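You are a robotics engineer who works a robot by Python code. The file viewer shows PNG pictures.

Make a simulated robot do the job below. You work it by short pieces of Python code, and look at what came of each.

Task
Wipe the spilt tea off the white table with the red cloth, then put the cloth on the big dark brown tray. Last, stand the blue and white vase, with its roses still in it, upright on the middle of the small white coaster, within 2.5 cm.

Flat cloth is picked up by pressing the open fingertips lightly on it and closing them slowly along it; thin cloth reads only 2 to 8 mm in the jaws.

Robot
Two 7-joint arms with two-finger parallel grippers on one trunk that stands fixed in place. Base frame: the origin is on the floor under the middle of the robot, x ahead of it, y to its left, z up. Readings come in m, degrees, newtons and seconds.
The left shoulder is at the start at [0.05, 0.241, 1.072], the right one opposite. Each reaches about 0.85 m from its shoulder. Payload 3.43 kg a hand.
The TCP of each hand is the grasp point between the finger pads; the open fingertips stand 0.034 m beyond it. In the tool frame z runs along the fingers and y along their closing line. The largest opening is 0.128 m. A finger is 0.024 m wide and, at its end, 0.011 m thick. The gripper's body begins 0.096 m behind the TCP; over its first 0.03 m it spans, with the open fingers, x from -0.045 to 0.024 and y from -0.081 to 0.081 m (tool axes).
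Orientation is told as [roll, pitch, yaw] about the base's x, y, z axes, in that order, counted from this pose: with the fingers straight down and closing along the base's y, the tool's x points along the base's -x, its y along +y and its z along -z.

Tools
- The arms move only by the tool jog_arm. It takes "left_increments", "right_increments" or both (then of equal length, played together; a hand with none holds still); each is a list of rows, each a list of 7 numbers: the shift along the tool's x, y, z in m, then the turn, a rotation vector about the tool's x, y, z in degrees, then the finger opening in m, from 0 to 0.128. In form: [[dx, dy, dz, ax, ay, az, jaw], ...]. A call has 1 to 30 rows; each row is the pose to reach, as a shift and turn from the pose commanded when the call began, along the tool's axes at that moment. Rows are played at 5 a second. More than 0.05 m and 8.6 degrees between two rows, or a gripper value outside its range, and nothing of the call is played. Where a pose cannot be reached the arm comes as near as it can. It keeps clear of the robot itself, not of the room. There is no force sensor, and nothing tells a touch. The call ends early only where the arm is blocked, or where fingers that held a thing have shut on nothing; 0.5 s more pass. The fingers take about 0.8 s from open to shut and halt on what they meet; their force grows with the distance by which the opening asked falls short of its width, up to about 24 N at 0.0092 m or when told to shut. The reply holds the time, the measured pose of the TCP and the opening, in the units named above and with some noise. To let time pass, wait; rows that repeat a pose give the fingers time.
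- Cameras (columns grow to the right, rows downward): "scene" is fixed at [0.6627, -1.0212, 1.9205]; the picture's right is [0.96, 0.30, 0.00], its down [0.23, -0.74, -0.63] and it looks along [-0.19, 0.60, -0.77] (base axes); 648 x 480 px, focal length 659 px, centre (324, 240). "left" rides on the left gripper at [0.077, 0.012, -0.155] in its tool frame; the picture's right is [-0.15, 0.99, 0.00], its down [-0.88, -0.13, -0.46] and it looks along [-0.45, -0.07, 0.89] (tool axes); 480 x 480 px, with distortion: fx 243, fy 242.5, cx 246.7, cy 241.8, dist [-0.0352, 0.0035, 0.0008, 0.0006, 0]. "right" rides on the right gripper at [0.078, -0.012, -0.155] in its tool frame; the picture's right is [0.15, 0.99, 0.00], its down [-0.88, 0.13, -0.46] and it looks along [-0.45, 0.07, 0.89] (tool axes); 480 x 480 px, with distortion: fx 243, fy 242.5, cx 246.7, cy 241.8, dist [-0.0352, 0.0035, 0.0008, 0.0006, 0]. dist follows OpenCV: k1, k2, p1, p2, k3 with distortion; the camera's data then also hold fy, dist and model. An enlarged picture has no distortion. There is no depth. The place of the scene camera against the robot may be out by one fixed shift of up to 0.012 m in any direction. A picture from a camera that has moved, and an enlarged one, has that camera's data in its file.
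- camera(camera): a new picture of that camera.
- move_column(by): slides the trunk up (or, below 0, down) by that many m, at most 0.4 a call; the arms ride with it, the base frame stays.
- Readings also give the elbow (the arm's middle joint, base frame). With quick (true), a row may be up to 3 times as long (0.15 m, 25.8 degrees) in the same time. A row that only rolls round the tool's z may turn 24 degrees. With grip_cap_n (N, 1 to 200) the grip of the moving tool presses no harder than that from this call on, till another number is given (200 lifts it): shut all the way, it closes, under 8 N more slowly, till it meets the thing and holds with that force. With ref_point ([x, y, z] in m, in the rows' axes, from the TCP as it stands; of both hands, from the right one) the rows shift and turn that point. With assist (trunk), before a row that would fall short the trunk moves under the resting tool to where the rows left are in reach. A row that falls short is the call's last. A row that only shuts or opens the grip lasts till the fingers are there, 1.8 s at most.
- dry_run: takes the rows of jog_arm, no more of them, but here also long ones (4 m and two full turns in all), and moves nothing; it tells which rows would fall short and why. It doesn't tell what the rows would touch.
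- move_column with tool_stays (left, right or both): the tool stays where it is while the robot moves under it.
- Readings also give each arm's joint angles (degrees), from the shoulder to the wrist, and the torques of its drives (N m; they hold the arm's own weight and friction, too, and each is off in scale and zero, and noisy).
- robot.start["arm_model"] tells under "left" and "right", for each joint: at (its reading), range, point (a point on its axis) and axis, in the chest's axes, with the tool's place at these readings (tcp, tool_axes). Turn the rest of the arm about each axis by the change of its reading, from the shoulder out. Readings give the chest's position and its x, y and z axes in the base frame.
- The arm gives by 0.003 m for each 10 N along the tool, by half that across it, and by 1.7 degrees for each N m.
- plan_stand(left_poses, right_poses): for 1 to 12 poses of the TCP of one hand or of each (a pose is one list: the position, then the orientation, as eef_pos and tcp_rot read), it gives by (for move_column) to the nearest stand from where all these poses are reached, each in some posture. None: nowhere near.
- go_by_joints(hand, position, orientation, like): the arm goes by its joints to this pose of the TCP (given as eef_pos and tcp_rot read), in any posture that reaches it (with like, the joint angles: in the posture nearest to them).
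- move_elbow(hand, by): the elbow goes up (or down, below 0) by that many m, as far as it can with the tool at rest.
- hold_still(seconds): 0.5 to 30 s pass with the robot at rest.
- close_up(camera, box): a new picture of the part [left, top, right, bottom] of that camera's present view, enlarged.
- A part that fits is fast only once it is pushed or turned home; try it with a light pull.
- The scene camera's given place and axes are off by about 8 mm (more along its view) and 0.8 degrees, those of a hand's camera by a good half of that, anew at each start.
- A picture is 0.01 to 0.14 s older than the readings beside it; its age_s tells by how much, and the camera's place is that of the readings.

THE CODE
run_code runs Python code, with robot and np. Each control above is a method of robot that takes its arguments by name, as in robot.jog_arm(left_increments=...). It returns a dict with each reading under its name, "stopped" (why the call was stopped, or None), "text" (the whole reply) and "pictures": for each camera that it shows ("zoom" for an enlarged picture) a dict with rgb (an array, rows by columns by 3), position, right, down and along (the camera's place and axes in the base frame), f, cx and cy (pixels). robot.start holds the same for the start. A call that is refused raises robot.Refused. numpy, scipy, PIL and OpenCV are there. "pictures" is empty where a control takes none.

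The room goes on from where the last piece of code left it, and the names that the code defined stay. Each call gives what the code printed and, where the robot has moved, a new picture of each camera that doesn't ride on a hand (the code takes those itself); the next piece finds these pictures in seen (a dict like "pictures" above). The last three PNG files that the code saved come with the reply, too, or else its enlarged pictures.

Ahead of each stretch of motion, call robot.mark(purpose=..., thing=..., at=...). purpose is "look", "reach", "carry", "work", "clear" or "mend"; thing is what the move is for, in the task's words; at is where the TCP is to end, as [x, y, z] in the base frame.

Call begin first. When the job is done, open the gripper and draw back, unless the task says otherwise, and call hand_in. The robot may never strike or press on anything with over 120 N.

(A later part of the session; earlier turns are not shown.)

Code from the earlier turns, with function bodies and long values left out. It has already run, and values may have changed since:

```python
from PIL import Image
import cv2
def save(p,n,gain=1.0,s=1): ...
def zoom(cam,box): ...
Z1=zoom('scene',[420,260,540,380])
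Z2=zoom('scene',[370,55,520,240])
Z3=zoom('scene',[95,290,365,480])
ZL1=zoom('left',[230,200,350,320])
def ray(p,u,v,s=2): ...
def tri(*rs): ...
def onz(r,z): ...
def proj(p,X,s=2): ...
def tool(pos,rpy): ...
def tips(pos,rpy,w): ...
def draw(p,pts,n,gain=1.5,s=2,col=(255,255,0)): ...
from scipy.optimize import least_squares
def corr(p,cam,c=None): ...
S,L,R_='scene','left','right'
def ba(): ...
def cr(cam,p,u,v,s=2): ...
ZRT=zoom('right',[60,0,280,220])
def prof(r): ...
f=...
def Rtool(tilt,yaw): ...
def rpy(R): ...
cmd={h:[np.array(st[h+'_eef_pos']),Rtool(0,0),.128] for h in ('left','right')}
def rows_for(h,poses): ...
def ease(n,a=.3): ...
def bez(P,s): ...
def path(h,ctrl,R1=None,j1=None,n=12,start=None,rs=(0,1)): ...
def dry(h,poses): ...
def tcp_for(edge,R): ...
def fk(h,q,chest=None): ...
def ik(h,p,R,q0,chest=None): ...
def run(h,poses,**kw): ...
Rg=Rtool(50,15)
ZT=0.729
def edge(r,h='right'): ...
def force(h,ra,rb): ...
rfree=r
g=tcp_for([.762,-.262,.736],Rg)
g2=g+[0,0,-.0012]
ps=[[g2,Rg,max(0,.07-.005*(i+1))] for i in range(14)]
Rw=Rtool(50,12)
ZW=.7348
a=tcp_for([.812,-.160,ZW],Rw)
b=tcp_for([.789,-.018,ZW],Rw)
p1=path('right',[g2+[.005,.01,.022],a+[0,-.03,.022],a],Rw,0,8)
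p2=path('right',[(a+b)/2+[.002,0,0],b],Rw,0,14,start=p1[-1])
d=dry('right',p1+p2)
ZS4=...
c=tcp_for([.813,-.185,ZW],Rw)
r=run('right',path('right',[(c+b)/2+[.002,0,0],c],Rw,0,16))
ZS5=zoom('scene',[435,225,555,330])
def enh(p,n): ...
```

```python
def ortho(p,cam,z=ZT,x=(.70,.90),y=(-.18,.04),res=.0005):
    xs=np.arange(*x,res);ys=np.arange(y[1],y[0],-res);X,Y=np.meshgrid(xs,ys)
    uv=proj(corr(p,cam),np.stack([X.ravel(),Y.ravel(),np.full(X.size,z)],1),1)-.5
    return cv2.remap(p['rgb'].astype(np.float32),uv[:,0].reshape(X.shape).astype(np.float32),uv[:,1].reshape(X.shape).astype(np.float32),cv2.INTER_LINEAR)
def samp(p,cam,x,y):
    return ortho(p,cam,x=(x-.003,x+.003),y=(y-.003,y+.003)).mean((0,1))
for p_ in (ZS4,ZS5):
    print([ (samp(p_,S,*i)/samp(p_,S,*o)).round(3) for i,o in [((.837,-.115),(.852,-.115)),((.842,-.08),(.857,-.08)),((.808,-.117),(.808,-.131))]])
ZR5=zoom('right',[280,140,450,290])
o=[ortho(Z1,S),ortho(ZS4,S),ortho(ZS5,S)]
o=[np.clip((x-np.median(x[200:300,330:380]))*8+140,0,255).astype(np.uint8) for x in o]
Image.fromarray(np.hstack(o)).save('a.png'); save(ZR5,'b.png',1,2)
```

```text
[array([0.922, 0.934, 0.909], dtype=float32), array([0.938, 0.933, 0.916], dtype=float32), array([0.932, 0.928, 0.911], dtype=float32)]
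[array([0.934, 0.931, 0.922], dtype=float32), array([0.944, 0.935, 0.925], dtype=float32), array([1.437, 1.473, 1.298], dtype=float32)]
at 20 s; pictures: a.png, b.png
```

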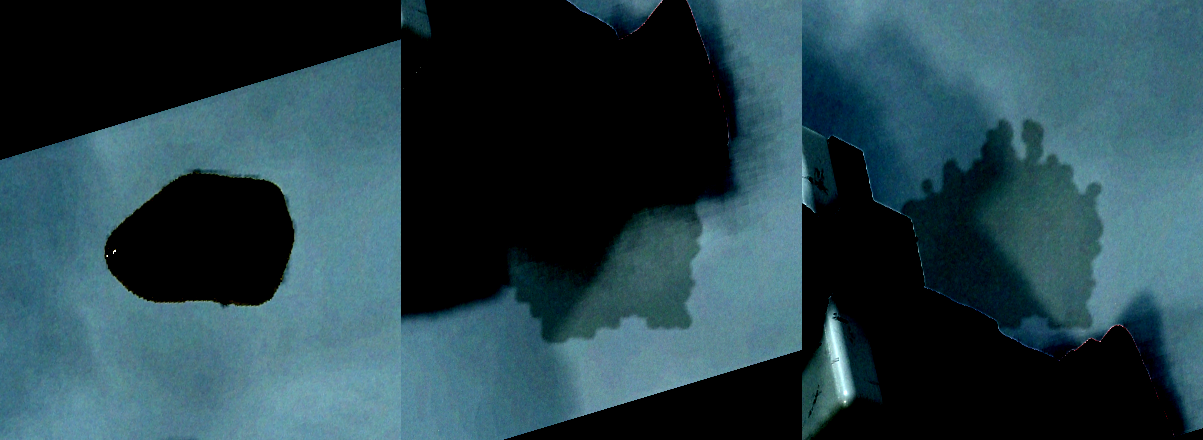

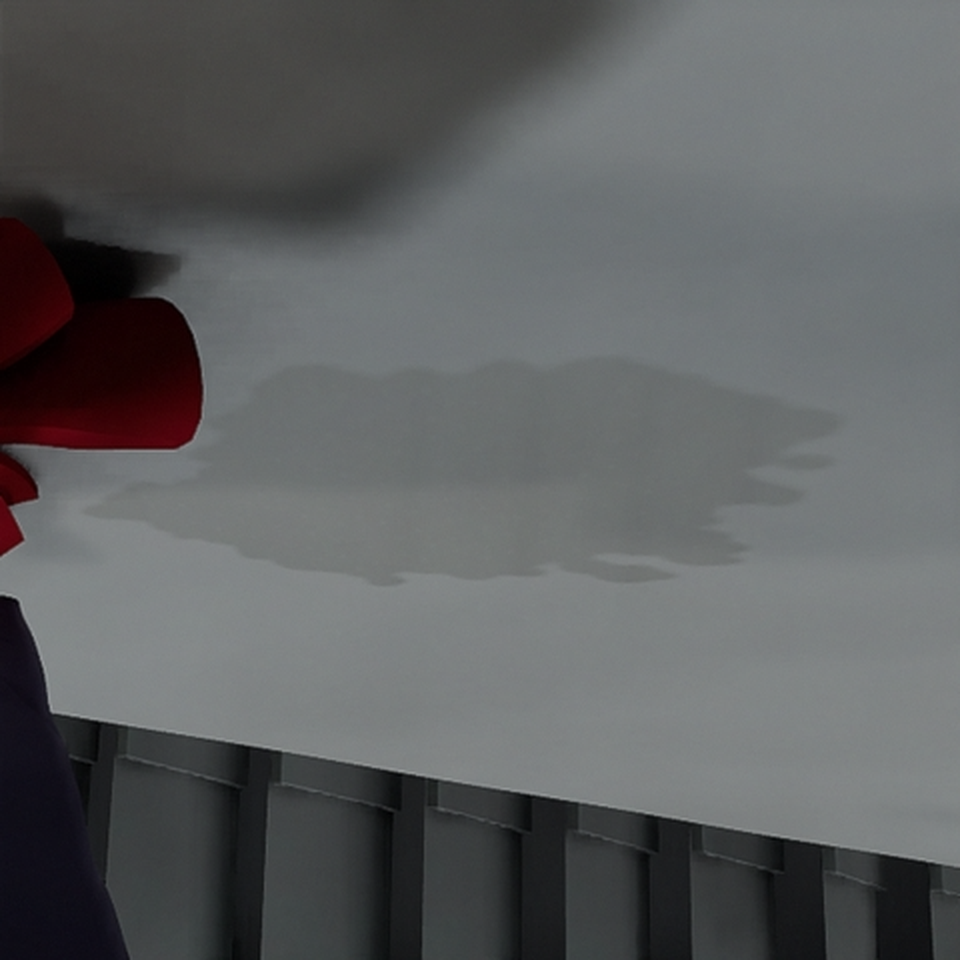

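```python
def sim(h,ps,q,every=3):
    q=np.array(q,float)
    for i,(p_,R1,j) in enumerate(ps):
        q,e=ik(h,p_,R1,q)
        if i%every==0 or i==len(ps)-1:
            P=fk(h,q)[2];print(i,p_.round(3),q.round(),round(e,1),'elb',P[3].round(3),'wr',P[5].round(3))
for tilt,yaw in ((40,-10),(35,-15),(30,0)):
    Rt=Rtool(tilt,yaw); e_=tcp_for([.33,-.495,.725],Rt)
    ps=path('right',[c+[-.02,-.01,.14],e_+[.06,.0,.16],e_],Rt,0,20,rs=(.05,.95))
    dry('right',ps+[[e_-[0,0,.05],Rt,0]]); sim('right',ps,r['right_joint angles'])
```

```text
every row is in reach
0 [ 0.794 -0.189  0.77 ] [  77.   18.  -96.   40. -109.   26. -156.] 0.0 elb [ 0.343 -0.319  1.003] wr [ 0.618 -0.227  0.921]
3 [ 0.768 -0.207  0.816] [  83.   29.  -97.   59. -118.   33. -143.] 0.0 elb [ 0.329 -0.373  1.033] wr [ 0.591 -0.241  0.969]
6 [ 0.675 -0.272  0.862] [  88.   51.  -97.   90. -126.   46. -130.] 0.0 elb [ 0.262 -0.468  1.063] wr [ 0.503 -0.292  1.022]
9 [ 0.562 -0.351  0.875] [  91.   74.  -97.  114. -126.   52. -127.] 0.0 elb [ 0.155 -0.533  1.07 ] wr [ 0.395 -0.355  1.042]
12 [ 0.448 -0.426  0.859] [  90.   99.  -98.  129. -125.   50. -133.] 0.0 elb [ 0.022 -0.55   1.068] wr [ 0.288 -0.416  1.032]
15 [ 0.351 -0.482  0.808] [  85.  118. -106.  134. -129.   39. -139.] 0.0 elb [-0.08  -0.523  1.076] wr [ 0.2   -0.458  0.987]
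18 [ 0.319 -0.493  0.762] [  86.  122. -118.  132. -140.   32. -136.] 0.0 elb [-0.099 -0.514  1.071] wr [ 0.17  -0.466  0.943]
19 [ 0.318 -0.493  0.759] [  87.  122. -119.  132. -141.   32. -135.] 0.0 elb [-0.099 -0.513  1.069] wr [ 0.168 -0.466  0.94 ]
every row is in reach
0 [ 0.794 -0.189  0.77 ] [  77.   18.  -96.   40. -109.   26. -156.] 0.0 elb [ 0.343 -0.319  1.003] wr [ 0.618 -0.227  0.921]
3 [ 0.768 -0.207  0.816] [  83.   29.  -97.   59. -117.   33. -143.] 0.0 elb [ 0.329 -0.372  1.034] wr [ 0.592 -0.241  0.97 ]
6 [ 0.676 -0.272  0.862] [  89.   50.  -97.   89. -124.   47. -129.] 0.0 elb [ 0.266 -0.464  1.065] wr [ 0.507 -0.289  1.026]
9 [ 0.564 -0.351  0.875] [  92.   72.  -97.  113. -124.   56. -126.] 0.0 elb [ 0.165 -0.53   1.073] wr [ 0.404 -0.349  1.049]
12 [ 0.45  -0.426  0.859] [  92.   96.  -98.  128. -122.   57. -130.] 0.0 elb [ 0.04  -0.551  1.068] wr [ 0.303 -0.408  1.043]
15 [ 0.354 -0.481  0.809] [  87.  114. -104.  133. -126.   49. -134.] 0.0 elb [-0.06  -0.531  1.071] wr [ 0.22  -0.449  1.   ]
18 [ 0.322 -0.492  0.763] [  86.  118. -114.  132. -136.   42. -131.] 0.0 elb [-0.079 -0.524  1.071] wr [ 0.191 -0.457  0.957]
19 [ 0.321 -0.492  0.76 ] [  86.  118. -115.  132. -137.   41. -130.] 0.0 elb [-0.079 -0.524  1.07 ] wr [ 0.19  -0.457  0.953]
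every row is in reach
0 [ 0.794 -0.189  0.77 ] [  77.   18.  -96.   40. -109.   26. -156.] 0.0 elb [ 0.343 -0.319  1.003] wr [ 0.618 -0.227  0.921]
3 [ 0.768 -0.207  0.816] [  83.   29.  -97.   58. -116.   33. -145.] 0.0 elb [ 0.329 -0.372  1.034] wr [ 0.594 -0.243  0.971]
6 [ 0.677 -0.273  0.862] [  90.   50.  -97.   88. -118.   45. -138.] 0.0 elb [ 0.265 -0.465  1.068] wr [ 0.513 -0.3    1.03 ]
9 [ 0.565 -0.352  0.876] [  94.   73.  -97.  109. -114.   53. -141.] 0.0 elb [ 0.162 -0.531  1.076] wr [ 0.415 -0.369  1.056]
12 [ 0.452 -0.428  0.86 ] [  94.   96.  -98.  122. -108.   55. -152.] 0.0 elb [ 0.039 -0.551  1.067] wr [ 0.316 -0.437  1.053]
15 [ 0.357 -0.484  0.809] [  90.  114. -103.  126. -106.   50. -164.] 0.0 elb [-0.057 -0.533  1.066] wr [ 0.235 -0.485  1.012]
18 [ 0.325 -0.495  0.764] [  88.  117. -110.  125. -110.   42. -166.] 0.0 elb [-0.075 -0.525  1.068] wr [ 0.207 -0.495  0.968]
19 [ 0.323 -0.495  0.76 ] [  88.  117. -111.  125. -111.   41. -166.] 0.0 elb [-0.075 -0.525  1.068] wr [ 0.205 -0.495  0.965]
at 20 s; pictures: scene
```

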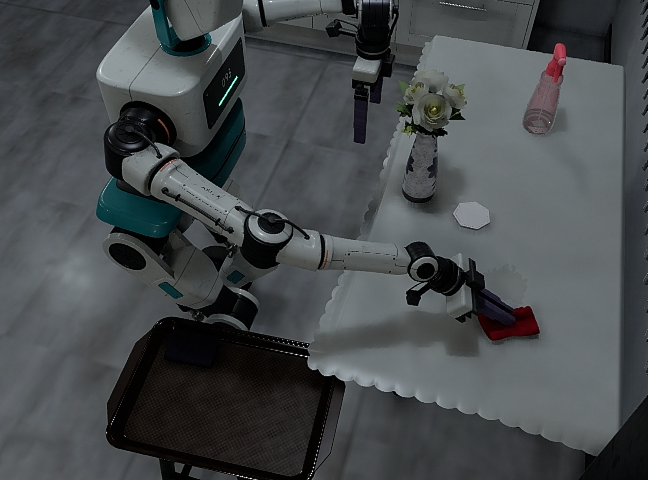

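```python
for z in (.66,.665,.67):
    a1=[onz(cr(S,Z3,*q),z)[:2] for q in [(300,798),(900,936)]]; b1=[onz(cr(R_,ZRT,*q),z)[:2] for q in [(150,30),(258,690)]]
    a2=[onz(cr(S,Z3,*q),z)[:2] for q in [(620,302),(1000,377)]]; b2=[onz(cr(R_,ZRT,*q),z)[:2] for q in [(758,320),(743,740)]]
    print(z,f(a1,b1),f(a2,b2))
Rt=Rtool(40,-10); e_=tcp_for([.335,-.497,.681],Rt)
ps=path('right',[c+[-.02,-.01,.14],e_+[.03,.0,.21],e_],Rt,0,24,rs=(.05,.9))
robot.mark(purpose='carry',thing='red cloth',at=e_.tolist())
r=run('right',ps); print(edge(r))
save(robot.camera(camera='right')['pictures']['right'],'a.png',1.6,2); ZS6=zoom('scene',[435,225,555,330]);save(ZS6,'b.png',1.5,2)
save(zoom('scene',[150,310,350,470]),'c.png',1.8,2)
print([ (samp(ZS6,S,*i)/samp(ZS6,S,*o)).round(3) for i,o in [((.837,-.115),(.852,-.115)),((.842,-.08),(.857,-.08)),((.808,-.117),(.808,-.131))]])
```

```text
0.66 [np.float64(-0.0046), np.float64(-0.0065)] [np.float64(-0.0029), np.float64(-0.0025)]
0.665 [np.float64(-0.0003), np.float64(-0.0022)] [np.float64(0.0001), np.float64(0.0005)]
0.67 [np.float64(0.004), np.float64(0.0021)] [np.float64(0.0031), np.float64(0.0035)]
t 25.0 stopped None pos [0.3239, -0.4916, 0.7184] err [0.0014 0.0032 0.0036] rot [-0.2, -40.1, -10.0] w 0.0103 
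 q [91.2, 116.9, -129.7, 126.8, -153.7, 28.9, -124.7] tq [-0.01, 1.46, 3.25, 1.98, -0.04, 0.06, 0.29] chest [-0.0009, -0.0004, 1.0698]
[ 0.3364 -0.4939  0.6847]
[array([0.955, 0.963, 0.944], dtype=float32), array([0.957, 0.957, 0.948], dtype=float32), array([0.965, 0.965, 0.949], dtype=float32)]
at 25 s; pictures: scene, a.png, b.png, c.png
```

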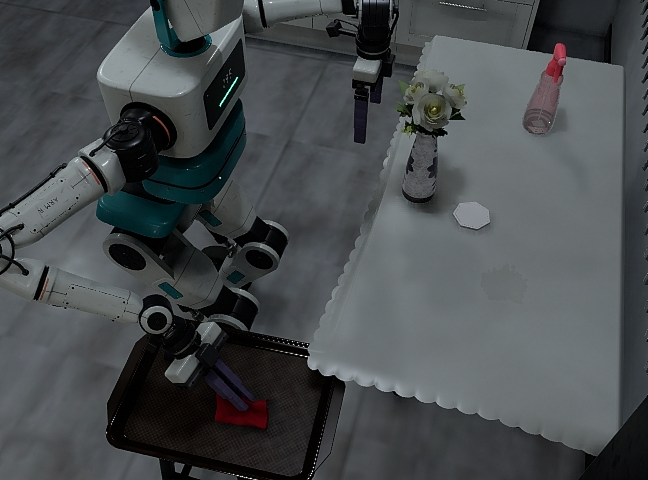

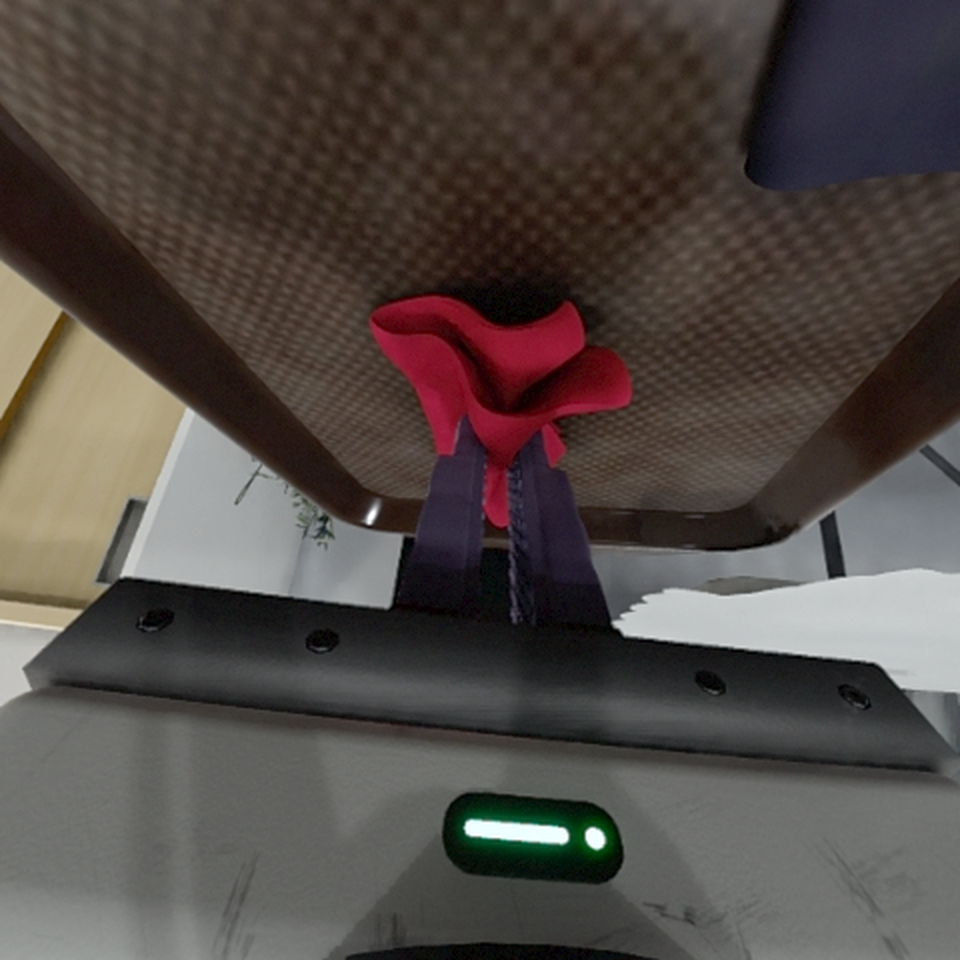

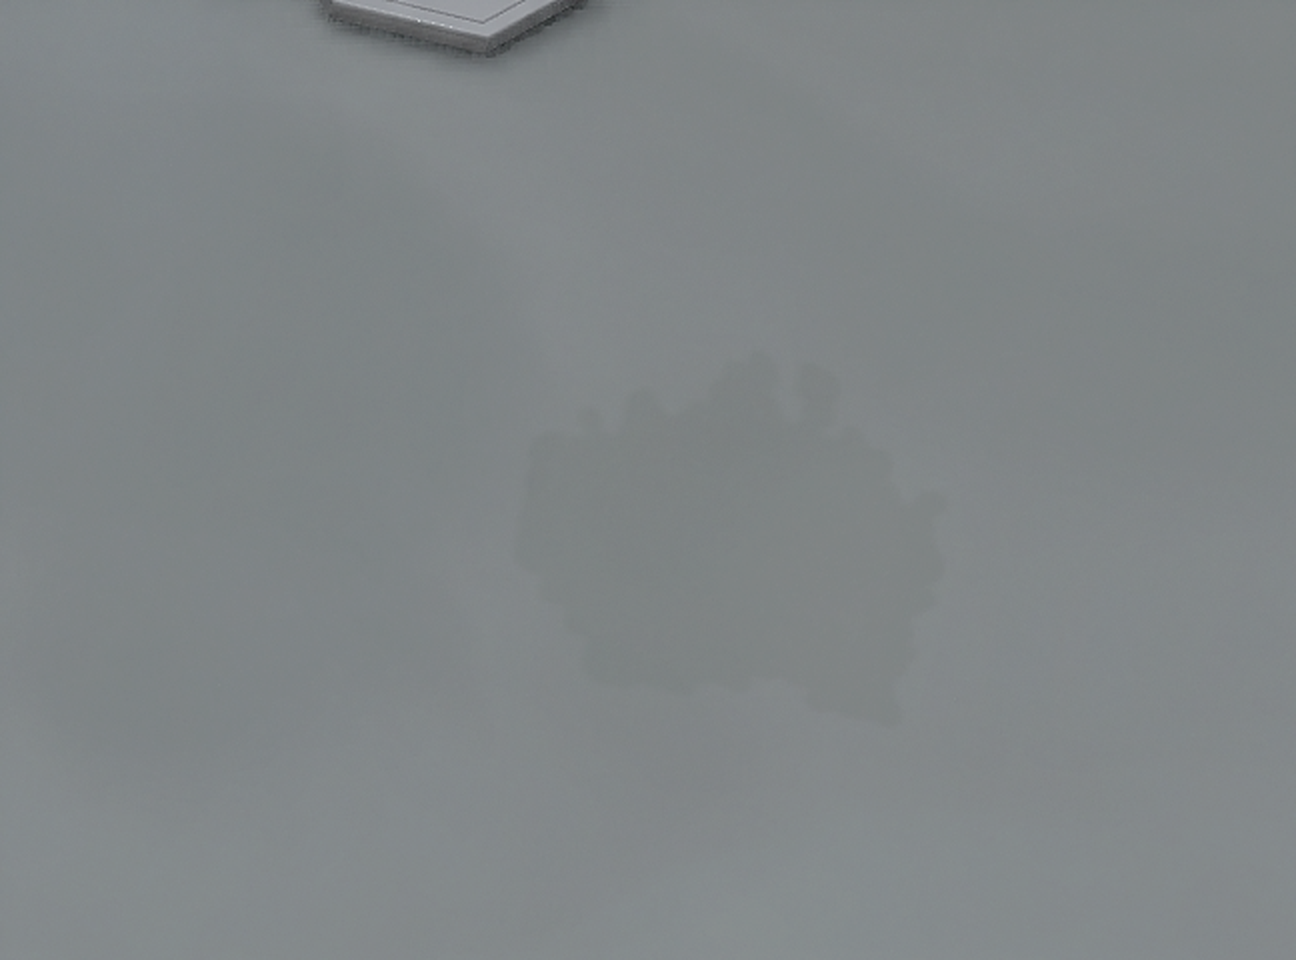

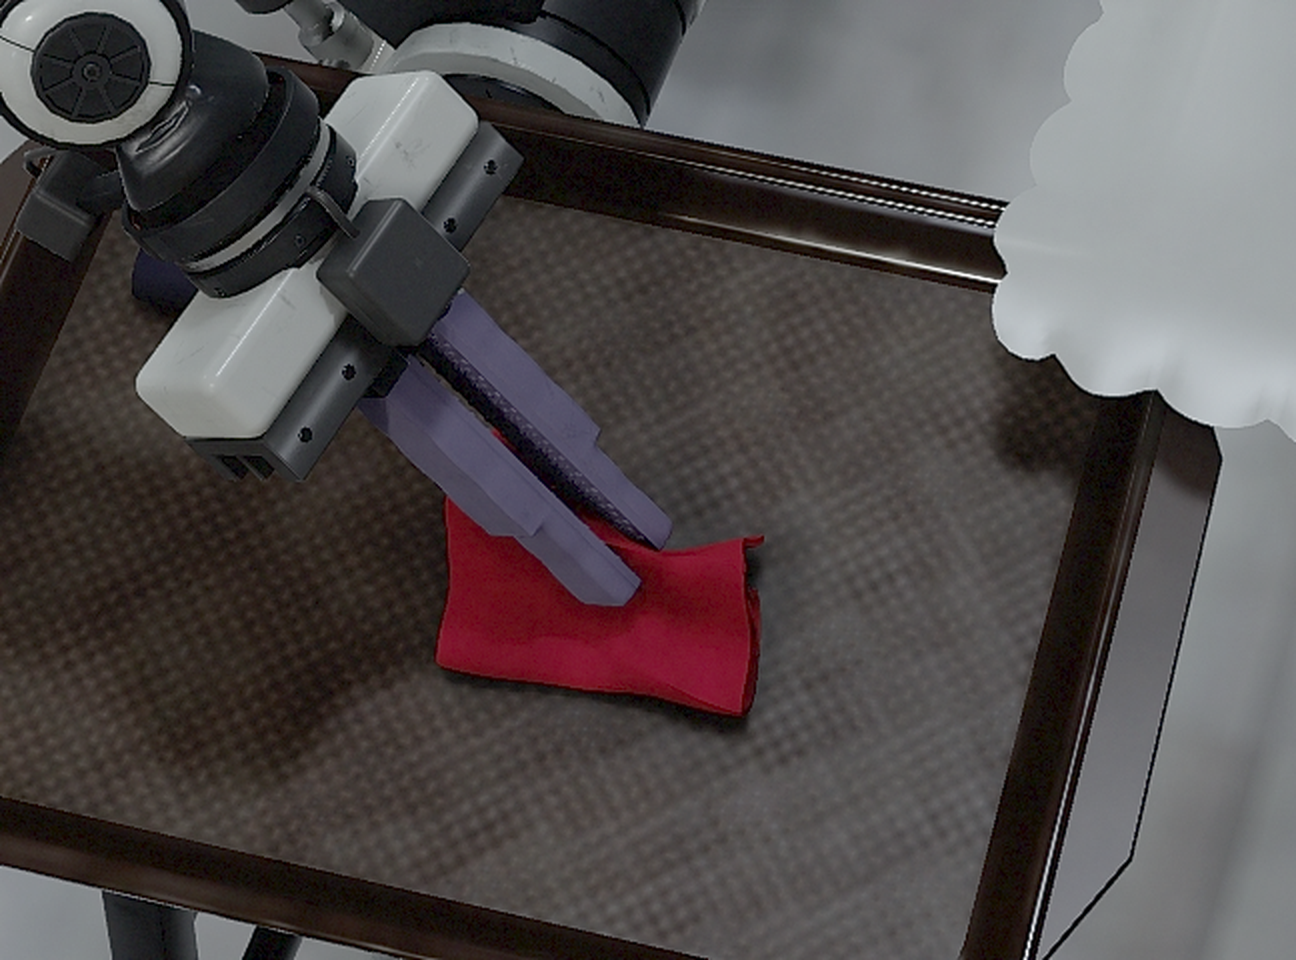

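```python
up=e_+[.01,.02,.16]
ps=[[e_,Rt,.03],[e_+[0,0,.001],Rt,.055],[e_+[0,0,.004],Rt,.07]]
ps+=path('right',[e_+[-.005,0,.08],up],Rt,.09,8,start=ps[-1])
d=dry('right',ps)
if 'every row' in d['text']:
    robot.mark(purpose='clear',thing='red cloth',at=up.tolist())
    r=run('right',ps)
    save(zoom('scene',[95,290,365,480]),'a.png',1.8,2); save(robot.camera(camera='right')['pictures']['right'],'b.png',1.6,2)
print(r['text'])
vb=np.array([onz(cr(S,Z2,*a),ZT+.002) for a in [(430,728),(445,750),(470,766),(510,773),(550,767),(577,752),(592,730)]]+[onz(cr(L,ZL1,*a),ZT+.002) for a in [(275,205),(300,160),(350,117),(400,97),(450,92),(500,100),(545,122)]])
o=least_squares(lambda x:np.hypot(vb[:,0]-x[0],vb[:,1]-x[1])-x[2],[.55,.1,.04]);print(o.x,o.fun);VC=o.x[:2]
co=np.array([onz(cr(S,Z2,*a),0.736) for a in [(690,825),(729,884),(817,902),(881,869),(877,804),(805,761),(723,768)]]);CC=co.mean(0);print('coaster',CC)
```

```text
every row is in reach
t 32.8 stopped None pos [0.3334, -0.4702, 0.8755] err [0.0009 0.0046 0.0007] rot [0.0, -40.0, -9.9] w 0.0901 
 q [77.4, 124.5, -86.2, 140.7, -114.2, 46.1, -142.2] tq [0.61, 3.59, 4.79, 0.74, -0.34, -0.57, 0.21] chest [0.0005, 0.0012, 1.0707]
time_s: 32.8
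left_eef_pos: [0.4325, 0.0842, 1.007]
left_tcp_rot: [0.0, 0.0, 0.0]
left_width: 0.128
left_joint angles: [96.7, 22.0, -66.9, 93.4, 98.6, -115.0, 74.6]
left_joint torques: [12.33, -0.04, 5.46, -0.82, 0.02, 0.14, -0.13]
left_elbow: [0.3413, 0.3394, 1.1164]
right_eef_pos: [0.3334, -0.4702, 0.8755]
right_tcp_rot: [0.0, -40.0, -9.9]
right_width: 0.0901
right_joint angles: [77.4, 124.5, -86.2, 140.7, -114.2, 46.1, -142.2]
right_joint torques: [0.61, 3.59, 4.79, 0.74, -0.34, -0.57, 0.21]
right_elbow: [-0.105, -0.5092, 1.1086]
right joints allow a turn about the tool's z of: [340.0, -90.0]
trunk travel left (down, up): [-0.243, 0.158]
chest position: [0.0005, 0.0012, 1.0707]
chest axes: [[1.0, 0.0, 0.0], [0.0, 1.0, 0.0], [0.0, 0.0, 1.0]]
[0.5613 0.1388 0.0394] [-0.0002  0.0005  0.0005 -0.001  -0.0011 -0.0001  0.0011  0.0006  0.0004
  0.0001 -0.0002 -0.0004 -0.0003  0.0001]
coaster [0.701  0.0988 0.736 ]
at 33 s; pictures: scene, a.png, b.png
```

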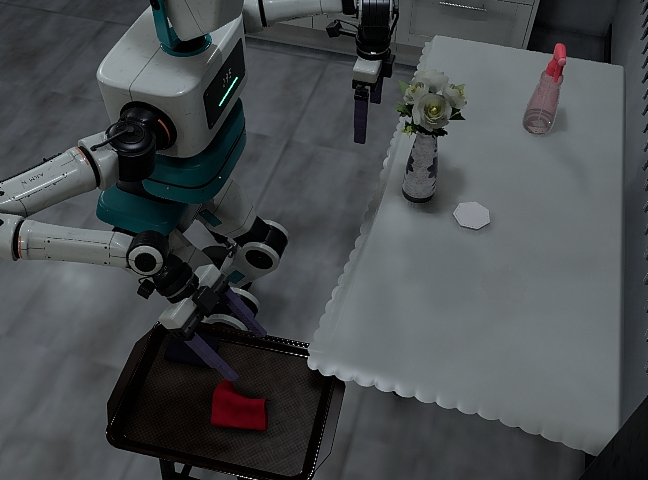

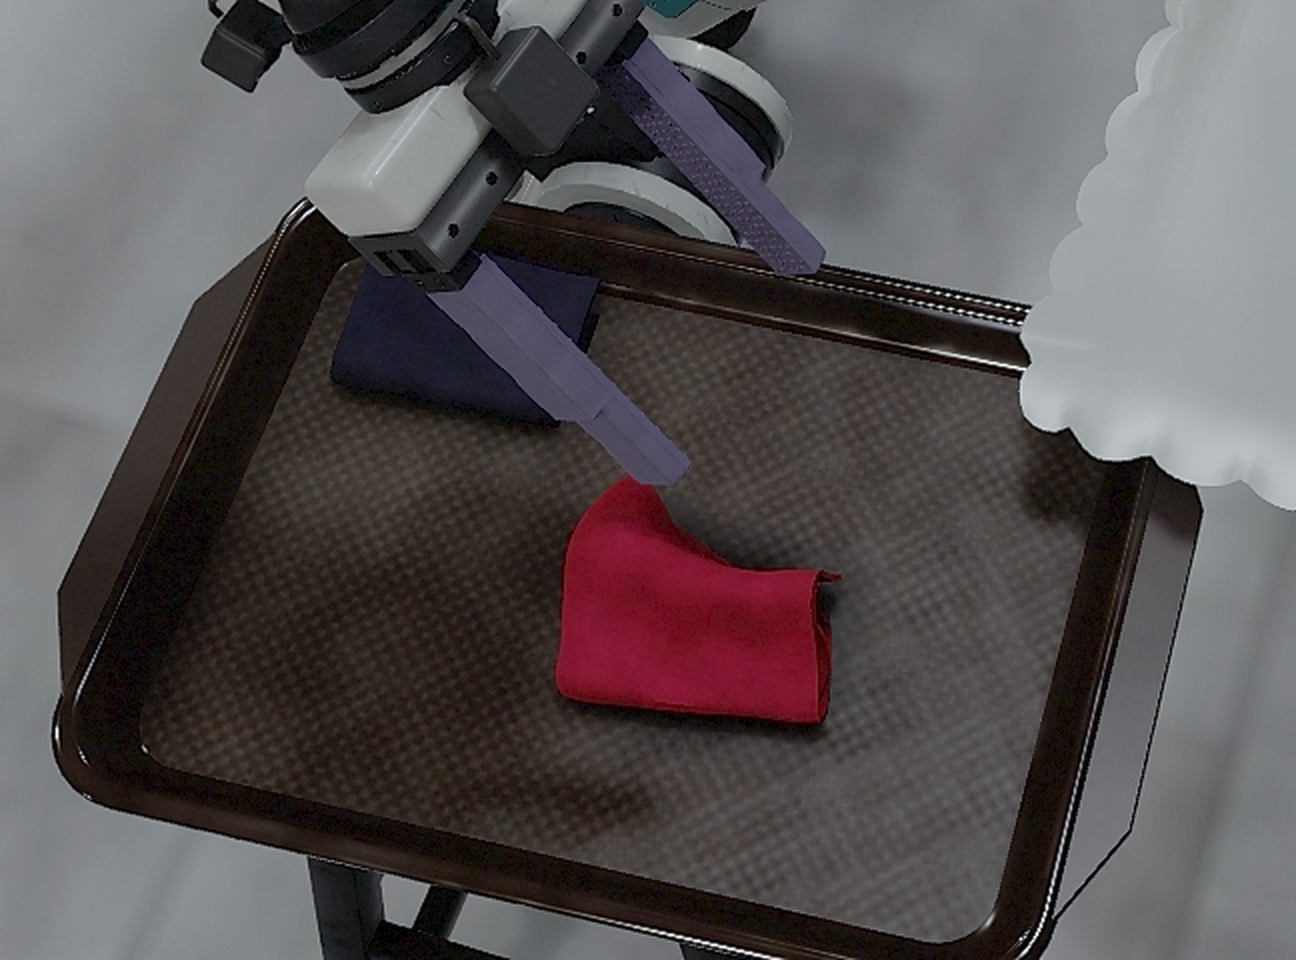

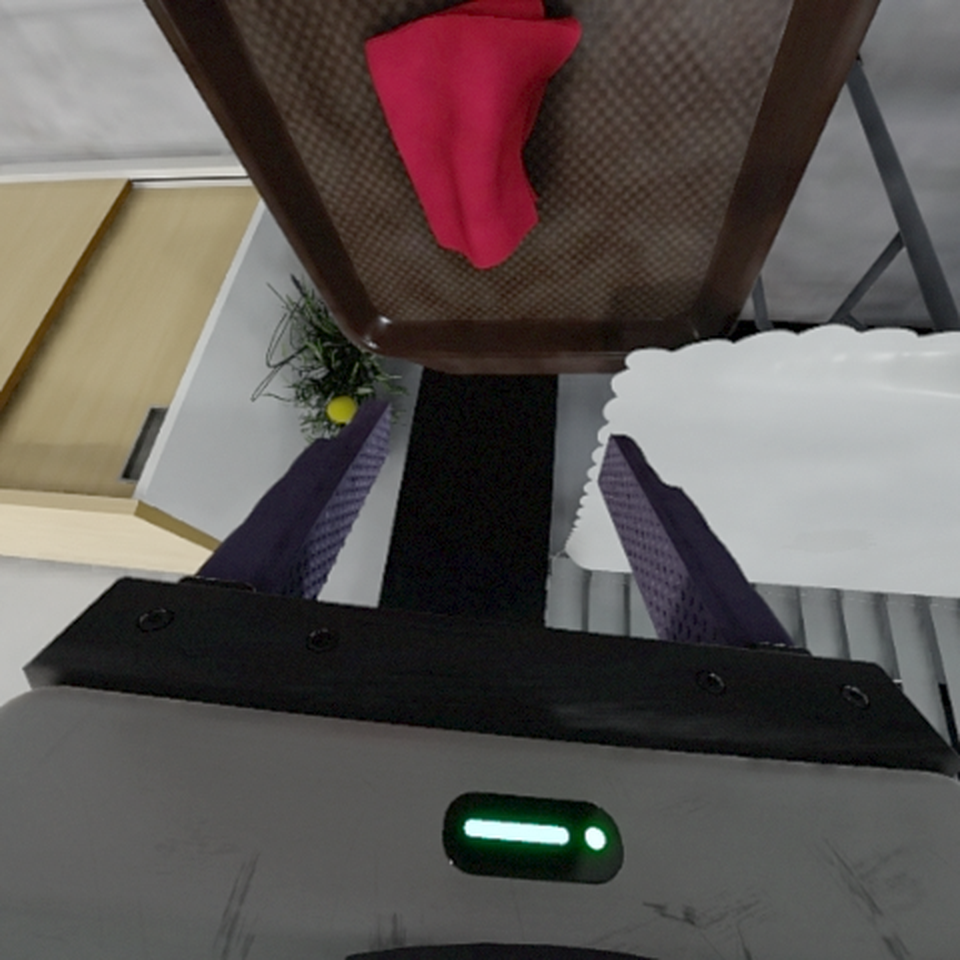

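```python
cmd['left']=[np.array([.4326,.0841,1.0071]),Rtool(0,0),.128]
def gpts(w):
    P=[[x,sy*(w/2+t),z] for x in(-.012,.012) for sy in(-1,1) for t in(0,.018) for z in np.linspace(-.096,.034,10)]
    P+=[[x,y,z] for x in(-.045,.024) for y in np.linspace(-.081,.081,7) for z in(-.096,-.126,-.16,-.236)]
    return np.array(P)
def vrad(z): return np.interp(z,[.729,.785,.835,.875,.92,.93,.94,.98,1.07,1.08],[.041,.04,.035,.03,.024,.05,.07,.10,.10,0])
zz=np.linspace(.729,1.08,120);rr=vrad(zz)
def clear(ps,C):
    out=[]
    for p_,R1,w in ps:
        X=p_+gpts(w)@R1.T; rho=np.hypot(*(X[:,:2]-C).T)
        d=np.hypot(np.maximum(rho[:,None]-rr,0),X[:,2:3]-zz).min(); out.append(round(float(d),3))
    return out
for tilt,yaw in((80,-20),(80,-28)):
    Rv=Rtool(tilt,yaw); G=np.r_[VC,.866]; hd=np.array([np.cos(np.radians(yaw)),np.sin(np.radians(yaw)),0])
    preV=G-.10*hd+[0,0,.003]; PL=np.r_[CC[:2],.866+.007]
    ps=path('left',[[.40,.13,.92],preV-.06*hd+[0,0,.005],preV],Rv,.115,18,rs=(0,.95))
    p2=path('left',[G],Rv,.105,7,start=ps[-1])
    p3=path('left',[G+[0,0,.05],PL+[0,0,.05],PL],Rv,.105,10,start=p2[-1])
    dry('left',ps+p2+p3[1::2]); sim('left',ps+p2+p3,r['left_joint angles']); print(clear(ps+p2,VC))
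```

```text
left hand would fall short: row 9, 10, 11, 12, 13, 14, 15, 16, 17, 18, 19, 20, 21 (row 9: joint 4 at its end (1 is at the shoulder); short by 0.003 m and 1.0 degrees; another posture of the arm reaches the last pose; with assist the robot looks for a place from which the rows are in reach)
0 [0.432 0.085 1.006] [  97.   22.  -67.   94.   98. -115.   75.] 0.0 elb [0.341 0.342 1.113] wr [0.43  0.085 1.242]
3 [0.426 0.095 0.988] [  94.   28.  -67.  108.   92. -109.   77.] 0.0 elb [0.33  0.373 1.099] wr [0.386 0.103 1.22 ]
6 [0.417 0.119 0.951] [ 88.  41. -68. 132.  74. -99.  79.] 0.0 elb [0.296 0.432 1.068] wr [0.306 0.145 1.158]
9 [0.415 0.148 0.914] [ 62.  51. -58. 144.  46. -92.  69.] 19.9 elb [0.24  0.472 0.984] wr [0.271 0.19  1.084]
12 [0.434 0.174 0.88 ] [-10.  36. -10. 144.  15. -51.  24.] 20.4 elb [0.025 0.42  0.817] wr [0.24  0.256 0.948]
15 [0.462 0.175 0.87 ] [-15.  31. -11. 139.   7. -36.  21.] 0.0 elb [0.001 0.399 0.808] wr [0.243 0.254 0.911]
18 [0.472 0.171 0.869] [-12.  31. -12. 137.   7. -36.  20.] 0.0 elb [0.012 0.396 0.804] wr [0.253 0.251 0.91 ]
21 [0.524 0.152 0.867] [ -0.  27. -18. 128.   8. -39.  19.] 0.0 elb [0.068 0.374 0.791] wr [0.305 0.232 0.908]
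24 [0.561 0.139 0.866] [  7.  23. -20. 121.   8. -39.  18.] 0.0 elb [0.105 0.358 0.788] wr [0.343 0.218 0.907]
27 [0.583 0.133 0.895] [ 14.  22. -21. 119.  10. -44.  18.] 0.0 elb [0.139 0.352 0.794] wr [0.364 0.212 0.936]
30 [0.655 0.112 0.906] [ 27.  17. -25. 104.  12. -41.  15.] 0.0 elb [0.202 0.324 0.813] wr [0.436 0.192 0.947]
33 [0.701 0.099 0.877] [ 32.  13. -27.  89.  12. -33.  14.] 0.0 elb [0.226 0.304 0.823] wr [0.482 0.178 0.918]
34 [0.701 0.099 0.873] [ 32.  13. -27.  89.  12. -32.  14.] 0.0 elb [0.225 0.304 0.822] wr [0.483 0.178 0.914]
[0.017, 0.018, 0.019, 0.021, 0.022, 0.033, 0.042, 0.052, 0.059, 0.064, 0.069, 0.074, 0.075, 0.072, 0.066, 0.06, 0.057, 0.056, 0.052, 0.042, 0.029, 0.022, 0.02, 0.02, 0.02]
left hand would fall short: row 10, 11, 12, 13, 14, 15, 16, 17, 18, 19, 20 (row 10: joint 4 at its end (1 is at the shoulder); short by 0.018 m and 8.0 degrees; another posture of the arm reaches the last pose; with assist the robot looks for a place from which the rows are in reach)
0 [0.432 0.085 1.006] [  97.   22.  -67.   94.   98. -115.   75.] 0.0 elb [0.341 0.342 1.112] wr [0.43  0.085 1.242]
3 [0.426 0.096 0.987] [  94.   29.  -66.  108.   92. -109.   76.] 0.0 elb [0.329 0.376 1.097] wr [0.386 0.107 1.219]
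6 [0.418 0.123 0.95 ] [ 86.  44. -66. 132.  75. -96.  75.] 0.0 elb [0.286 0.443 1.062] wr [0.309 0.159 1.156]
9 [0.419 0.157 0.913] [ 60.  61. -56. 144.  51. -78.  61.] 16.2 elb [0.2   0.503 0.997] wr [0.276 0.224 1.079]
12 [0.439 0.188 0.881] [ -8.  61. -13. 144.  18. -41.  44.] 5.0 elb [0.049 0.511 0.916] wr [0.244 0.287 0.963]
15 [0.467 0.188 0.87 ] [-12.  54. -14. 135.   8. -23.  39.] 0.0 elb [0.032 0.488 0.883] wr [0.262 0.297 0.911]
18 [0.477 0.183 0.869] [ -8.  53. -17. 133.   8. -24.  39.] 0.0 elb [0.043 0.485 0.878] wr [0.272 0.293 0.91 ]
21 [0.526 0.157 0.867] [  8.  47. -27. 125.  11. -28.  35.] 0.0 elb [0.097 0.46  0.855] wr [0.321 0.267 0.908]
24 [0.561 0.139 0.866] [ 16.  42. -32. 118.  12. -29.  32.] 0.0 elb [0.133 0.44  0.846] wr [0.356 0.248 0.907]
27 [0.583 0.133 0.895] [ 24.  41. -34. 117.  17. -33.  31.] 0.0 elb [0.162 0.436 0.856] wr [0.377 0.242 0.936]
30 [0.655 0.112 0.906] [ 37.  34. -40. 101.  23. -31.  27.] 0.0 elb [0.223 0.403 0.869] wr [0.449 0.221 0.947]
33 [0.701 0.099 0.877] [ 42.  28. -45.  86.  24. -23.  23.] 0.0 elb [0.249 0.375 0.873] wr [0.495 0.208 0.918]
34 [0.701 0.099 0.873] [ 42.  28. -45.  86.  24. -22.  23.] 0.0 elb [0.249 0.374 0.872] wr [0.496 0.208 0.914]
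[0.017, 0.017, 0.019, 0.019, 0.02, 0.031, 0.041, 0.051, 0.057, 0.062, 0.068, 0.072, 0.074, 0.072, 0.066, 0.061, 0.057, 0.056, 0.052, 0.042, 0.029, 0.022, 0.02, 0.02, 0.02]
at 33 s; pictures: scene
```

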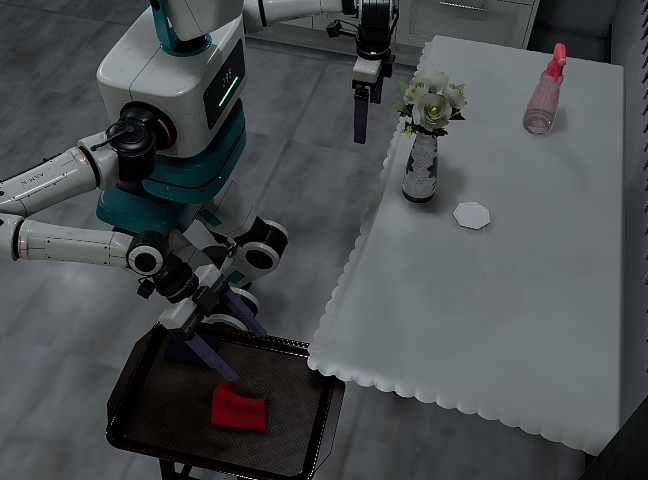

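```python
plans={}
for tilt,yaw in((78,-35),(78,-45)):
    Rv=Rtool(tilt,yaw); G=np.r_[VC,.866]; hd=np.array([np.cos(np.radians(yaw)),np.sin(np.radians(yaw)),0])
    preV=G-.085*hd+[0,0,0]; PL=np.r_[CC[:2],.866+.007]
    ps=path('left',[[.425,.13,.90],preV-.055*hd+[0,0,-.005],preV],Rv,.115,18,rs=(0.08,1))
    p2=path('left',[G],Rv,.105,7,start=ps[-1])
    p3=path('left',[G+[0,0,.05],PL+[0,0,.05],PL],Rv,.105,10,start=p2[-1])
    plans[yaw]=(Rv,hd,preV,ps)
    dry('left',ps+p2+p3[1::2]); sim('left',ps+p2+p3,r['left_joint angles']); print(clear(ps+p2,VC))
```

```text
every row is in reach
0 [0.432 0.085 1.006] [  97.   22.  -67.   93.   98. -115.   75.] 0.0 elb [0.341 0.341 1.113] wr [0.433 0.085 1.242]
3 [0.431 0.095 0.984] [  94.   26.  -67.  100.   95. -112.   74.] 0.0 elb [0.335 0.361 1.098] wr [0.419 0.099 1.22 ]
6 [0.432 0.12  0.944] [ 86.  41. -66. 124.  79. -97.  70.] 0.0 elb [0.295 0.432 1.061] wr [0.348 0.154 1.162]
9 [0.438 0.153 0.906] [ 72.  62. -68. 140.  55. -73.  62.] 0.0 elb [0.207 0.506 1.027] wr [0.294 0.223 1.079]
12 [0.457 0.187 0.874] [ 53.  79. -73. 140.  19. -34.  65.] 0.0 elb [0.114 0.543 1.03 ] wr [0.277 0.294 0.982]
15 [0.486 0.191 0.866] [ 33.  77. -62. 129. -21. -18.  89.] 0.0 elb [0.107 0.539 1.002] wr [0.297 0.319 0.924]
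18 [0.495 0.185 0.866] [ 30.  74. -58. 127. -27. -16.  92.] 0.0 elb [0.111 0.534 0.987] wr [0.306 0.318 0.915]
21 [0.534 0.158 0.866] [ 43.  66. -68. 121. -16. -18.  82.] 0.0 elb [0.154 0.517 0.971] wr [0.344 0.291 0.915]
24 [0.561 0.139 0.866] [ 49.  60. -72. 116. -11. -19.  79.] 0.0 elb [0.184 0.501 0.964] wr [0.372 0.271 0.915]
27 [0.583 0.133 0.895] [ 59.  59. -77. 114.  -2. -20.  75.] 0.0 elb [0.205 0.496 0.984] wr [0.393 0.265 0.944]
30 [0.655 0.112 0.906] [ 70.  48. -84.  98.   6. -15.  72.] 0.0 elb [0.259 0.459 0.996] wr [0.466 0.244 0.955]
33 [0.701 0.099 0.877] [ 68.  39. -83.  83.   4.  -9.  71.] 0.0 elb [0.285 0.422 0.978] wr [0.512 0.231 0.926]
34 [0.701 0.099 0.873] [ 67.  39. -82.  82.   4.  -9.  71.] 0.0 elb [0.285 0.421 0.975] wr [0.512 0.231 0.922]
[0.017, 0.018, 0.018, 0.011, 0.003, 0.008, 0.019, 0.03, 0.041, 0.053, 0.063, 0.063, 0.062, 0.06, 0.053, 0.048, 0.046, 0.045, 0.042, 0.034, 0.025, 0.021, 0.02, 0.02, 0.018]
every row is in reach
0 [0.432 0.085 1.006] [  97.   22.  -67.   93.   98. -115.   75.] 0.0 elb [0.341 0.341 1.112] wr [0.433 0.085 1.242]
3 [0.432 0.096 0.983] [  94.   26.  -67.  100.   95. -111.   74.] 0.0 elb [0.335 0.363 1.097] wr [0.419 0.101 1.219]
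6 [0.434 0.124 0.942] [ 84.  43. -65. 123.  80. -95.  66.] 0.0 elb [0.288 0.441 1.056] wr [0.354 0.167 1.16 ]
9 [0.444 0.161 0.905] [ 69.  66. -65. 137.  62. -65.  51.] 0.0 elb [0.184 0.518 1.028] wr [0.31  0.249 1.077]
12 [0.466 0.199 0.875] [ 54.  83. -72. 132.  44. -20.  40.] 0.0 elb [0.101 0.546 1.041] wr [0.304 0.332 0.982]
15 [0.496 0.203 0.866] [ 41.  79. -66. 120.  35.   2.  35.] 0.0 elb [0.109 0.541 1.016] wr [0.332 0.362 0.924]
18 [0.504 0.196 0.866] [ 40.  76. -66. 118.  34.   5.  34.] 0.0 elb [0.116 0.538 1.005] wr [0.341 0.359 0.915]
21 [0.537 0.163 0.866] [ 47.  67. -70. 113.  34.  -0.  34.] 0.0 elb [0.155 0.52  0.983] wr [0.374 0.326 0.915]
24 [0.561 0.139 0.866] [ 51.  61. -72. 109.  34.  -3.  34.] 0.0 elb [0.183 0.504 0.971] wr [0.398 0.302 0.915]
27 [0.583 0.133 0.895] [ 63.  60. -80. 107.  39.  -4.  35.] 0.0 elb [0.205 0.5   0.995] wr [0.419 0.296 0.944]
30 [0.655 0.112 0.906] [ 80.  49. -97.  91.  44.   2.  39.] 0.0 elb [0.267 0.46  1.03 ] wr [0.491 0.275 0.955]
33 [0.701 0.099 0.877] [  81.   38. -103.   75.   44.   10.   42.] 0.0 elb [0.301 0.419 1.027] wr [0.537 0.262 0.926]
34 [0.701 0.099 0.873] [  81.   38. -103.   74.   44.   11.   42.] 0.0 elb [0.302 0.418 1.024] wr [0.538 0.262 0.922]
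[0.017, 0.018, 0.018, 0.009, 0.001, 0.006, 0.015, 0.025, 0.036, 0.048, 0.058, 0.058, 0.059, 0.059, 0.054, 0.048, 0.046, 0.045, 0.042, 0.034, 0.025, 0.021, 0.02, 0.02, 0.018]
at 33 s; pictures: scene
```

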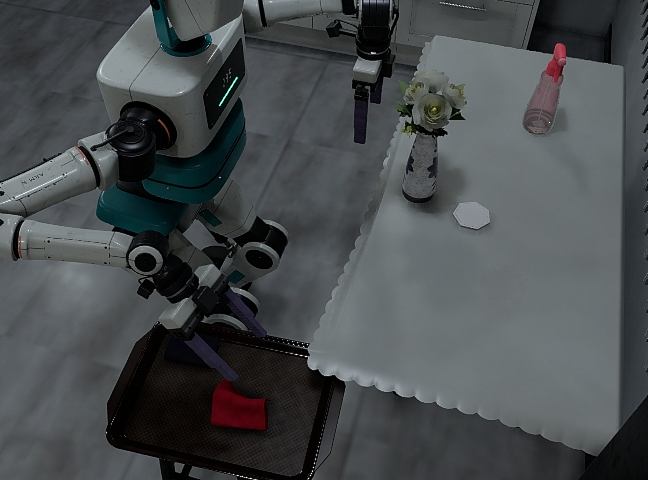

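```python
Rv,hd,preV,_=plans[-35]
ps=path('left',[[.39,.10,.96],[.435,.17,.86],preV-.05*hd+[0,0,-.005],preV],Rv,.115,19,rs=(0.03,1))
p2=path('left',[G],Rv,.105,7,start=ps[-1])
d=dry('left',ps+p2); sim('left',ps,r['left_joint angles'],2); cl_=clear(ps,VC);print(cl_)
if 'every row' in d['text'] and min(cl_)>=.016:
    robot.mark(purpose='reach',thing='blue and white vase',at=preV.tolist())
    r=run('left',ps)
    L1=robot.camera(camera='left')['pictures']['left']; save(L1,'a.png',1.3,2); ZS7=zoom('scene',[330,55,520,240]); save(ZS7,'b.png',1.4,2)
```

```text
left hand would fall short: row 12 (row 12: joint 4 at its end (1 is at the shoulder); short by 0.017 m and 7.0 degrees; another posture of the arm reaches the last pose; with assist the robot looks for a place from which the rows are in reach)
0 [0.432 0.084 1.006] [  97.   22.  -67.   94.   99. -115.   75.] 0.0 elb [0.341 0.34  1.113] wr [0.432 0.084 1.242]
2 [0.425 0.088 0.997] [  95.   24.  -67.   99.   97. -113.   76.] 0.0 elb [0.338 0.353 1.106] wr [0.416 0.091 1.232]
4 [0.418 0.099 0.976] [  92.   31.  -66.  112.   91. -107.   76.] 0.0 elb [0.325 0.385 1.089] wr [0.375 0.114 1.208]
6 [0.416 0.116 0.948] [ 86.  41. -66. 127.  80. -98.  73.] 0.0 elb [0.296 0.431 1.063] wr [0.331 0.151 1.165]
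8 [0.421 0.137 0.92 ] [ 78.  53. -67. 138.  66. -85.  68.] 0.0 elb [0.247 0.479 1.037] wr [0.297 0.193 1.113]
10 [0.431 0.159 0.896] [ 67.  67. -69. 144.  48. -66.  62.] 0.4 elb [0.179 0.52  1.024] wr [0.276 0.237 1.056]
12 [0.446 0.182 0.875] [ 55.  78. -72. 142.  25. -41.  63.] 0.0 elb [0.12  0.541 1.028] wr [0.27  0.282 0.995]
14 [0.469 0.195 0.865] [ 43.  80. -69. 134.  -3. -23.  78.] 0.0 elb [0.104 0.544 1.023] wr [0.283 0.314 0.947]
16 [0.487 0.191 0.865] [ 33.  76. -61. 129. -22. -18.  90.] 0.0 elb [0.107 0.539 1.   ] wr [0.298 0.32  0.923]
18 [0.492 0.188 0.866] [ 29.  75. -57. 127. -28. -16.  94.] 0.0 elb [0.107 0.536 0.99 ] wr [0.303 0.32  0.915]
[0.018, 0.021, 0.023, 0.018, 0.016, 0.025, 0.035, 0.044, 0.052, 0.061, 0.068, 0.067, 0.065, 0.064, 0.06, 0.053, 0.048, 0.046, 0.045]
at 33 s; pictures: scene
```

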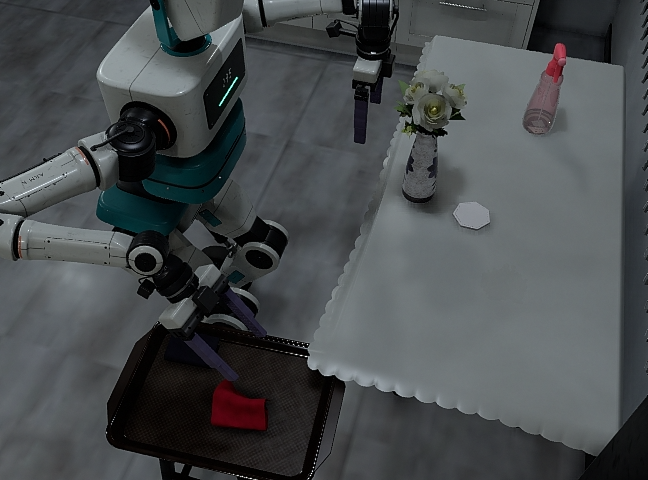

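```python
ps=path('left',[[.375,.095,.96],[.475,.17,.86],preV-.035*hd+[0,0,-.005],preV],Rv,.115,19,rs=(0.03,1))
p2=path('left',[G],Rv,.105,7,start=ps[-1])
d=dry('left',ps+p2); sim('left',ps,r['left_joint angles'],2); cl_=clear(ps,VC);print(cl_)
if 'every row' in d['text'] and min(cl_)>=.016:
    robot.mark(purpose='reach',thing='blue and white vase',at=preV.tolist())
    r=run('left',ps)
    L1=robot.camera(camera='left')['pictures']['left']; save(L1,'a.png',1.3,2); ZS7=zoom('scene',[330,55,520,240]); save(ZS7,'b.png',1.4,2)
```

```text
every row is in reach
0 [0.432 0.084 1.006] [  97.   22.  -67.   94.   99. -115.   75.] 0.0 elb [0.341 0.34  1.113] wr [0.432 0.084 1.242]
2 [0.424 0.087 0.998] [  96.   24.  -67.   99.   97. -113.   76.] 0.0 elb [0.338 0.351 1.107] wr [0.415 0.09  1.234]
4 [0.416 0.096 0.978] [  92.   30.  -66.  112.   92. -108.   76.] 0.0 elb [0.326 0.382 1.091] wr [0.374 0.111 1.21 ]
6 [0.418 0.112 0.951] [ 87.  40. -66. 126.  80. -99.  73.] 0.0 elb [0.3   0.426 1.065] wr [0.333 0.146 1.168]
8 [0.428 0.13  0.925] [ 79.  51. -67. 136.  66. -86.  68.] 0.0 elb [0.256 0.472 1.039] wr [0.304 0.186 1.118]
10 [0.44  0.149 0.902] [ 69.  64. -70. 142.  48. -68.  62.] 0.0 elb [0.195 0.512 1.022] wr [0.286 0.228 1.062]
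12 [0.455 0.17  0.882] [ 57.  75. -73. 141.  27. -44.  63.] 0.0 elb [0.138 0.535 1.021] wr [0.279 0.271 1.002]
14 [0.471 0.188 0.867] [ 44.  79. -70. 135.  -1. -25.  77.] 0.0 elb [0.11  0.542 1.018] wr [0.285 0.307 0.949]
16 [0.487 0.191 0.865] [ 32.  76. -61. 129. -22. -18.  90.] 0.0 elb [0.107 0.538 1.   ] wr [0.298 0.32  0.922]
18 [0.492 0.188 0.866] [ 29.  75. -57. 127. -28. -16.  94.] 0.0 elb [0.107 0.536 0.989] wr [0.303 0.32  0.915]
[0.018, 0.021, 0.024, 0.02, 0.018, 0.024, 0.032, 0.038, 0.044, 0.05, 0.054, 0.053, 0.051, 0.052, 0.053, 0.053, 0.048, 0.045, 0.045]
t 36.9 stopped None pos [0.4911, 0.1867, 0.8665] err [-0.0005 -0.0008  0.0005] rot [-0.3, -77.7, -35.0] w 0.1149 
 q [44.9, 76.6, -75.1, 127.5, -37.2, -18.3, 105.5] tq [5.78, 4.59, 5.49, 2.39, -0.44, -0.23, -0.11] chest [0.0005, 0.0012, 1.0706]
at 37 s; pictures: scene, a.png, b.png
```

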